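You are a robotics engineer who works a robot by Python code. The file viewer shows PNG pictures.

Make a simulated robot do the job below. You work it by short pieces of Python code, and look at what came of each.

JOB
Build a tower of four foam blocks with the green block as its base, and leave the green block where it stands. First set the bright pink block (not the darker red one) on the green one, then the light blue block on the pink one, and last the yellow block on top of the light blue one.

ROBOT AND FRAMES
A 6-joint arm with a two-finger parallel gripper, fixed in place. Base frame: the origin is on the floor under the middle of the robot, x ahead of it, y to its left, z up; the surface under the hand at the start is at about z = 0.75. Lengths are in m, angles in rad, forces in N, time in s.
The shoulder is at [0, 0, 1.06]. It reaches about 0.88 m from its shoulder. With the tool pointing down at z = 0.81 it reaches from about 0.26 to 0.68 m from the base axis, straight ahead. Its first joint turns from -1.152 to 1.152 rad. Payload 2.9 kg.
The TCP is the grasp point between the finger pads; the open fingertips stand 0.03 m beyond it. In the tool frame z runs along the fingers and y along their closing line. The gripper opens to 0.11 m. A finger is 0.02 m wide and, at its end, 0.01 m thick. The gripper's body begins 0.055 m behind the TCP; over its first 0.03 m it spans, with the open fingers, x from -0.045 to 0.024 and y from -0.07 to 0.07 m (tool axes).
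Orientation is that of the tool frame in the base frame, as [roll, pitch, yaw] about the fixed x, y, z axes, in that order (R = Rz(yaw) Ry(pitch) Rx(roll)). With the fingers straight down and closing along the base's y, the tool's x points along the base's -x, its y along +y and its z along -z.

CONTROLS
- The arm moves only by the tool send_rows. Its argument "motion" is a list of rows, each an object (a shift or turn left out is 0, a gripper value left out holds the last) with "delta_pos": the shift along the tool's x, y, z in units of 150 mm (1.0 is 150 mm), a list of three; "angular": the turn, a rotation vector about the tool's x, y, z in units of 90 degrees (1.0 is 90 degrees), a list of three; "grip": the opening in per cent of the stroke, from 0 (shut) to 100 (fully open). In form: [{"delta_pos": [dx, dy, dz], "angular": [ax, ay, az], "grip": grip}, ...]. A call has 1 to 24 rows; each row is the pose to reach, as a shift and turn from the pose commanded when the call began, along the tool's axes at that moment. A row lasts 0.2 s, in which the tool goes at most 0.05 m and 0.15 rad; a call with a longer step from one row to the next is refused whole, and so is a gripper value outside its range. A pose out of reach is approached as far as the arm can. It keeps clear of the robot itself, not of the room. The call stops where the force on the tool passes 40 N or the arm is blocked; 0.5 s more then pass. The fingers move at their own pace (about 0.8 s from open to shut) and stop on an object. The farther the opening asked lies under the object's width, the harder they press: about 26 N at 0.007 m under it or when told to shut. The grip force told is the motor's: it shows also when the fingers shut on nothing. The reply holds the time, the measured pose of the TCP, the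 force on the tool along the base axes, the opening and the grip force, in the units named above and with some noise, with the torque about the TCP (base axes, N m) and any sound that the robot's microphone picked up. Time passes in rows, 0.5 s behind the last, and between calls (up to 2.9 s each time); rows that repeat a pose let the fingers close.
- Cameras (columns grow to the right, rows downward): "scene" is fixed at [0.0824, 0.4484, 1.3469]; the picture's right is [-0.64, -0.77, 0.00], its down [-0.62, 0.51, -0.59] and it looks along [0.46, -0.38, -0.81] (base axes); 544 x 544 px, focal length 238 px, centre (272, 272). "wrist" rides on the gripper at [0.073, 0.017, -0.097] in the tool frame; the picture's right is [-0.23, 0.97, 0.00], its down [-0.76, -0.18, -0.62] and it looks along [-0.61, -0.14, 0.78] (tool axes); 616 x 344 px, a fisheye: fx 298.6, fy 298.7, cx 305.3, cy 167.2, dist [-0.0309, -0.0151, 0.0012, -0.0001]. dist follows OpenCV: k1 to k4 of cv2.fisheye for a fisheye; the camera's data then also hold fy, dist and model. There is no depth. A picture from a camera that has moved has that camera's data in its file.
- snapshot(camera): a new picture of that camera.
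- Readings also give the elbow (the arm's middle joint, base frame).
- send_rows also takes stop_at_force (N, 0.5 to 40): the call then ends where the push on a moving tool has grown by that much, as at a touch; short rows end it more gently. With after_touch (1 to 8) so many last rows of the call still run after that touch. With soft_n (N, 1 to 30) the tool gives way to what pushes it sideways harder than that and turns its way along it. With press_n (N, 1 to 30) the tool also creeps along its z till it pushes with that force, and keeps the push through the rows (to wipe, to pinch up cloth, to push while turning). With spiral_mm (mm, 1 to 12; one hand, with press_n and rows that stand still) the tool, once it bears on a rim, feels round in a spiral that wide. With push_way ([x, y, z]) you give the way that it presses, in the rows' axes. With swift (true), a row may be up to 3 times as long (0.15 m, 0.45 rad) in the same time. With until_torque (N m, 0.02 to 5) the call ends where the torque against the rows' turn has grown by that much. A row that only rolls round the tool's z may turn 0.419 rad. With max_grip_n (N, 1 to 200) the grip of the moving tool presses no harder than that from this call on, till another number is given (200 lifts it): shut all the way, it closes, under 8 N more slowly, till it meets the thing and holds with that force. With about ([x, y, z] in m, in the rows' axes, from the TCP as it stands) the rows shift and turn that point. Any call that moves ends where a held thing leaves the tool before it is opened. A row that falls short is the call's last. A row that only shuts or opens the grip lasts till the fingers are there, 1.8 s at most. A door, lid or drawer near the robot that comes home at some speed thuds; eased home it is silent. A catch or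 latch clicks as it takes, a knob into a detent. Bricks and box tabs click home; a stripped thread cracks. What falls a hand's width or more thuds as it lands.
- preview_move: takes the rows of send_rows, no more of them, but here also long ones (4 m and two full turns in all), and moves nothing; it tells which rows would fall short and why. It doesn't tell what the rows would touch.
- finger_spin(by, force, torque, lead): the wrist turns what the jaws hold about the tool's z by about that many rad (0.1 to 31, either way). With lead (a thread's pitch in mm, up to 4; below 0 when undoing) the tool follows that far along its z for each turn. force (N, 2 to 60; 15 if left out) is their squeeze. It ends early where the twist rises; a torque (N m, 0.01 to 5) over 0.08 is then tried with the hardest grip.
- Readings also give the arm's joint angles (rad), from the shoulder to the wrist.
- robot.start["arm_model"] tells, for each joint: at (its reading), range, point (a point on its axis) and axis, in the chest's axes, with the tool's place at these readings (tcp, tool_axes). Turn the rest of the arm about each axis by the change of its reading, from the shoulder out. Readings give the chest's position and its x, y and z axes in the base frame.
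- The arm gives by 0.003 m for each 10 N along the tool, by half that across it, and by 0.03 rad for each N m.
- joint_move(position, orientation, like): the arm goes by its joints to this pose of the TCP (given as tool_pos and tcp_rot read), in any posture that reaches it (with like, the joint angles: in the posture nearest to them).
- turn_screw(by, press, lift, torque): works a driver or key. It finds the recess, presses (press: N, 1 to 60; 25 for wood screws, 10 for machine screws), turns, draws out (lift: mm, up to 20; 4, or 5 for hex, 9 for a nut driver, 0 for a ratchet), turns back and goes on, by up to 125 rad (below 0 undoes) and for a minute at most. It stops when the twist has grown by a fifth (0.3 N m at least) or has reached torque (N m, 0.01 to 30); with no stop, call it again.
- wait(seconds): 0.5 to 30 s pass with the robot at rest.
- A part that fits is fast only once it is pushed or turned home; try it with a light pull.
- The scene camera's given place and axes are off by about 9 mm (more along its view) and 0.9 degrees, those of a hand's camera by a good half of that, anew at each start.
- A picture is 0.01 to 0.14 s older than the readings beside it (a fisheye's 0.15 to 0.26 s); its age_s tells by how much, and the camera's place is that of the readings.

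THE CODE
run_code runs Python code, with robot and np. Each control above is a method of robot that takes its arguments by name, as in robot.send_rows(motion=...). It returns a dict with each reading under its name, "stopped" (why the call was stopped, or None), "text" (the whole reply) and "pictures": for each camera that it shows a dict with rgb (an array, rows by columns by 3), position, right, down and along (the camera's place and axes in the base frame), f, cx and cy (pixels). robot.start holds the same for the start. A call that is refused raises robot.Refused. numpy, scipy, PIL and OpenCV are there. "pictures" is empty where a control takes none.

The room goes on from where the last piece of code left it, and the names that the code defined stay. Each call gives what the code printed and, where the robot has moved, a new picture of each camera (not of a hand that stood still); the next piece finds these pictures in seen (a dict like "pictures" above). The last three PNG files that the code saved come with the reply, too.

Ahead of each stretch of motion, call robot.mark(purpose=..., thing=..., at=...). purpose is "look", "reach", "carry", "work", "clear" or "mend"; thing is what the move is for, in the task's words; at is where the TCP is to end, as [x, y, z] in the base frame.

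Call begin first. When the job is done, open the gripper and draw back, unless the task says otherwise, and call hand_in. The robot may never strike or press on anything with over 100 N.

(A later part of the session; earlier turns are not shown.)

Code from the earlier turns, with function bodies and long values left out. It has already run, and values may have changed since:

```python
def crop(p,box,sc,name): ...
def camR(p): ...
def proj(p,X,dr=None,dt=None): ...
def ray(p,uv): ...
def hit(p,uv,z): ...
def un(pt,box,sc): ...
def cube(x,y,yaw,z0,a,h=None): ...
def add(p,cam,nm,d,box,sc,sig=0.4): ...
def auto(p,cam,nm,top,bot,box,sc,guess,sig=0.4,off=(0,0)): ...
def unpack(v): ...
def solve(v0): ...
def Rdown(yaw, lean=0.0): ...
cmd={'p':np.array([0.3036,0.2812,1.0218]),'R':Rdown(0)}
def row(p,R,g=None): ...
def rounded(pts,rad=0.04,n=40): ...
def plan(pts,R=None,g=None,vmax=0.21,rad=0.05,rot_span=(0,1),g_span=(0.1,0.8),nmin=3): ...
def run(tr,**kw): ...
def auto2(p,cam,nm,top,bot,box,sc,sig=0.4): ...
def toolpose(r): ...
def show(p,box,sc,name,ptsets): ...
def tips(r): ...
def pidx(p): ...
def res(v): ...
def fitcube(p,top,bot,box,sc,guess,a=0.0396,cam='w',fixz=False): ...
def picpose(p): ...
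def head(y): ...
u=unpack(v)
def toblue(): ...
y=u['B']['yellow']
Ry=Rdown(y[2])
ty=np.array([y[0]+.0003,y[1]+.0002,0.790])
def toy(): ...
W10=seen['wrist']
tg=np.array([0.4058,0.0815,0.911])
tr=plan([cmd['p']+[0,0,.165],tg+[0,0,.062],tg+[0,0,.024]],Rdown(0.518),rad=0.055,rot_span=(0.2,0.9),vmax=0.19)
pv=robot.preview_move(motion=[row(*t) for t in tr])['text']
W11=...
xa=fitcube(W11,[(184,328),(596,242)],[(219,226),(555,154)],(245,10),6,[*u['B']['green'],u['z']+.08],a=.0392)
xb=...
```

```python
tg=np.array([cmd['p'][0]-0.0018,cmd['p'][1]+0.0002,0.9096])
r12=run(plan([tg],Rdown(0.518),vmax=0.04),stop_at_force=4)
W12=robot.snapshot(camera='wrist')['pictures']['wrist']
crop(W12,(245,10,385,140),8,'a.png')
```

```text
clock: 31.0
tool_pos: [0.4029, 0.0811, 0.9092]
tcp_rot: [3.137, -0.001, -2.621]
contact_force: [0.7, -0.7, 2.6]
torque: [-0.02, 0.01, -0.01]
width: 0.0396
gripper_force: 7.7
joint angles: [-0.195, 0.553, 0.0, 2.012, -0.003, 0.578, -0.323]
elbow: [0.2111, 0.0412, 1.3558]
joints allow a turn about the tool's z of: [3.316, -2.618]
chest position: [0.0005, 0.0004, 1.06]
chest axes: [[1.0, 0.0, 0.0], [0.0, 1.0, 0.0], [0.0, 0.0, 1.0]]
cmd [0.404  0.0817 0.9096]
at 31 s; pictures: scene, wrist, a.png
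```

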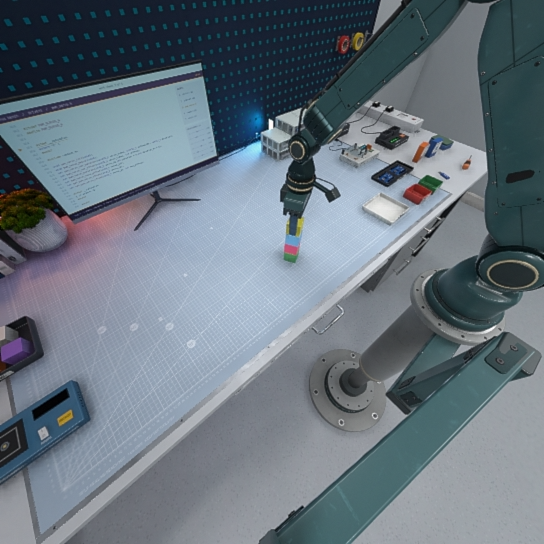

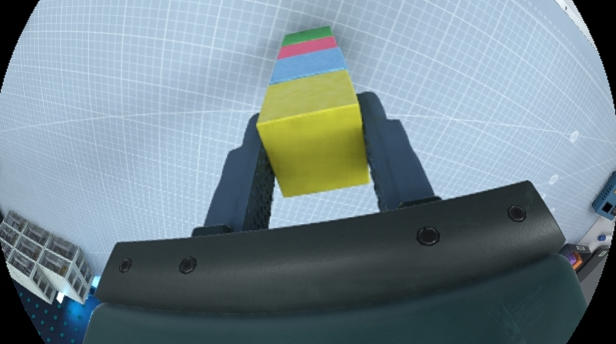

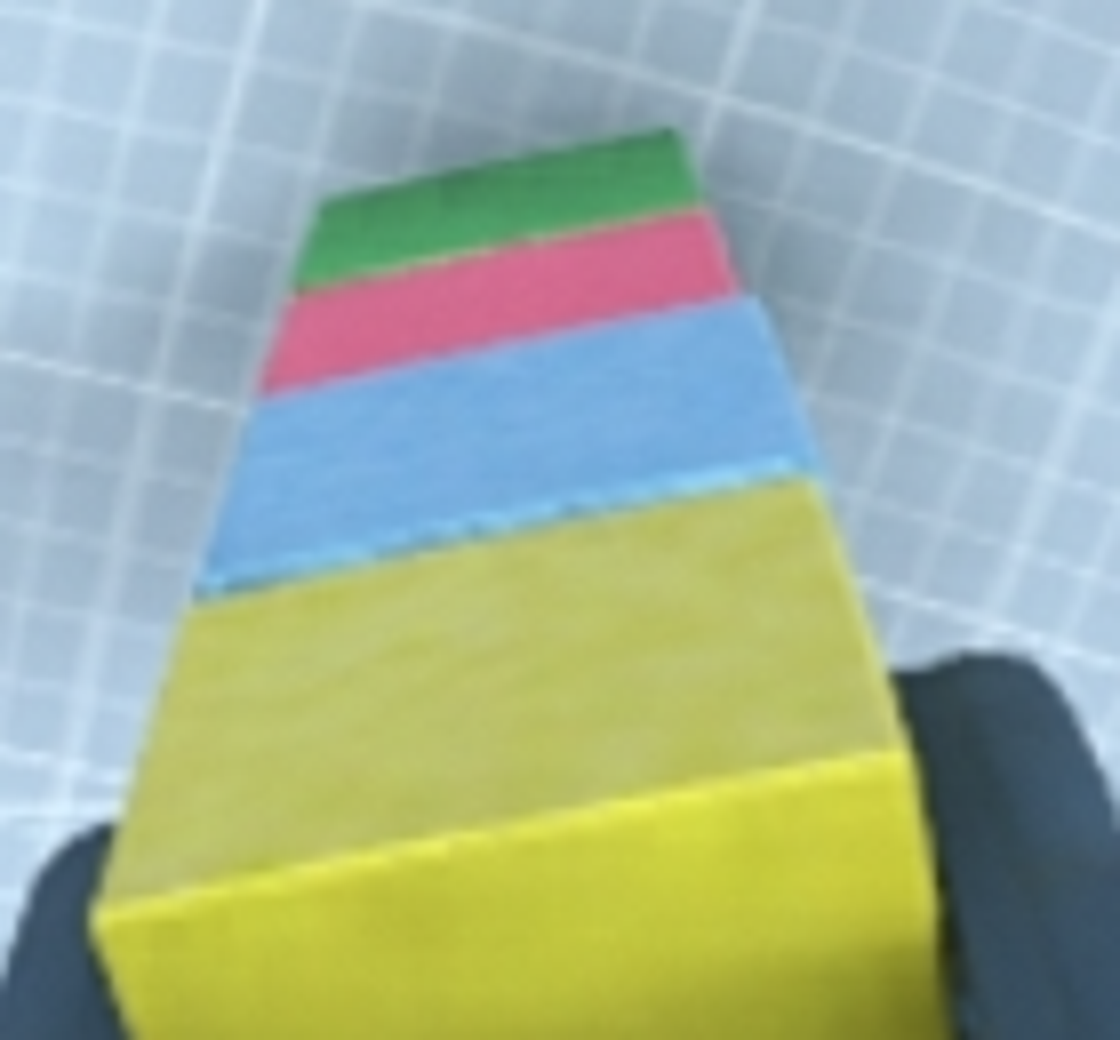

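```python
end=cmd['p']+[0,0,.13]
robot.mark(purpose='clear',thing='yellow block',at=list(map(float,end)))
first=[(cmd['p'].copy(),cmd['R'],100.)]
r13=run(first)
if r13['width']>0.065:
    r14=run(plan([end],vmax=0.16))
    crop(robot.snapshot(camera='scene')['pictures']['scene'],(255,180,335,275),10,'a.png')
```

```text
clock: 31.9
tool_pos: [0.404, 0.0803, 0.9083]
tcp_rot: [3.137, -0.001, -2.621]
contact_force: [0.3, 0.0, 0.3]
mean force: [-0.19, -0.17, 0.45]
torque: [-0.02, 0.0, 0.02]
width: 0.1099
gripper_force: 0.0
joint angles: [-0.195, 0.557, 0.0, 2.012, -0.003, 0.576, -0.323]
elbow: [0.2133, 0.0425, 1.3521]
joints allow a turn about the tool's z of: [3.316, -2.618]
chest position: [0.0005, 0.0004, 1.06]
chest axes: [[1.0, 0.0, 0.0], [0.0, 1.0, 0.0], [0.0, 0.0, 1.0]]
cmd [0.404  0.0817 0.9096]
clock: 33.6
tool_pos: [0.4039, 0.0799, 1.0387]
tcp_rot: [3.137, -0.001, -2.621]
contact_force: [-1.1, -0.3, -0.2]
torque: [0.0, -0.02, 0.01]
width: 0.1099
gripper_force: 0.1
joint angles: [-0.195, 0.316, 0.0, 1.881, -0.003, 0.948, -0.323]
elbow: [0.1386, 0.0288, 1.4014]
joints allow a turn about the tool's z of: [3.316, -2.618]
chest position: [0.0005, 0.0004, 1.06]
chest axes: [[1.0, 0.0, 0.0], [0.0, 1.0, 0.0], [0.0, 0.0, 1.0]]
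cmd [0.404  0.0817 1.0396]
at 34 s; pictures: scene, wrist, a.png
```

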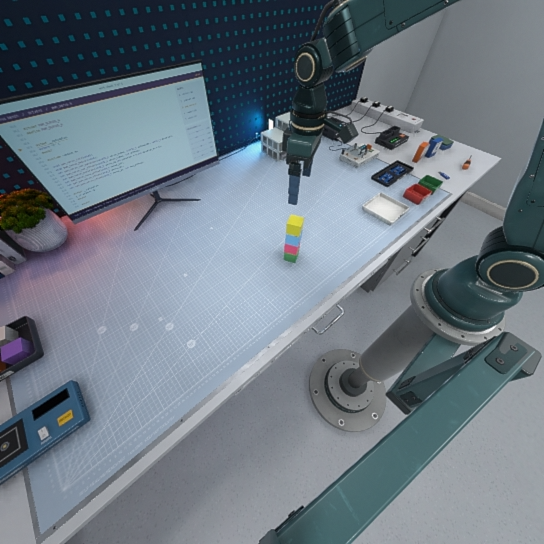

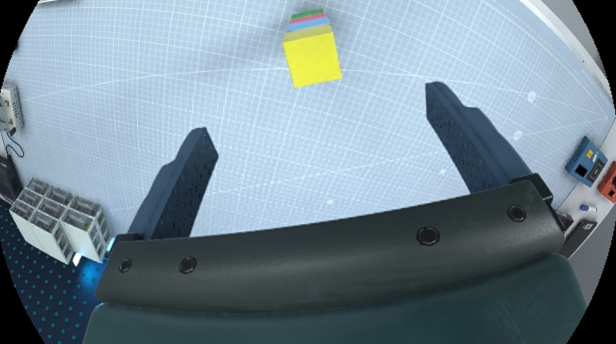

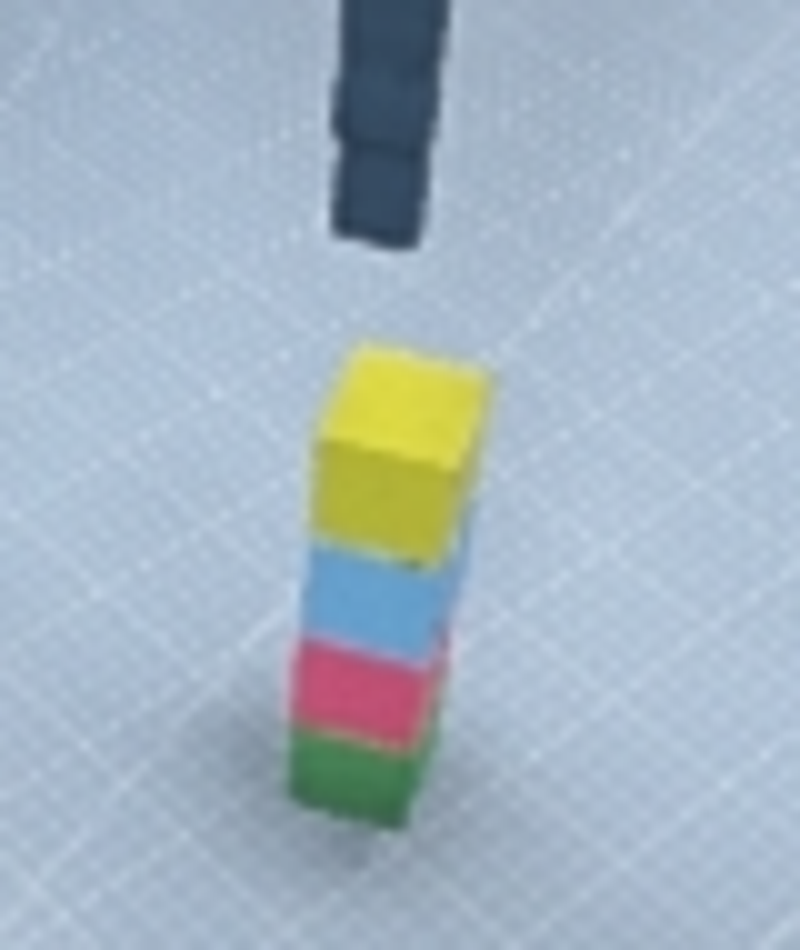

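Request:
hand_in()

```text
Handed in.
```

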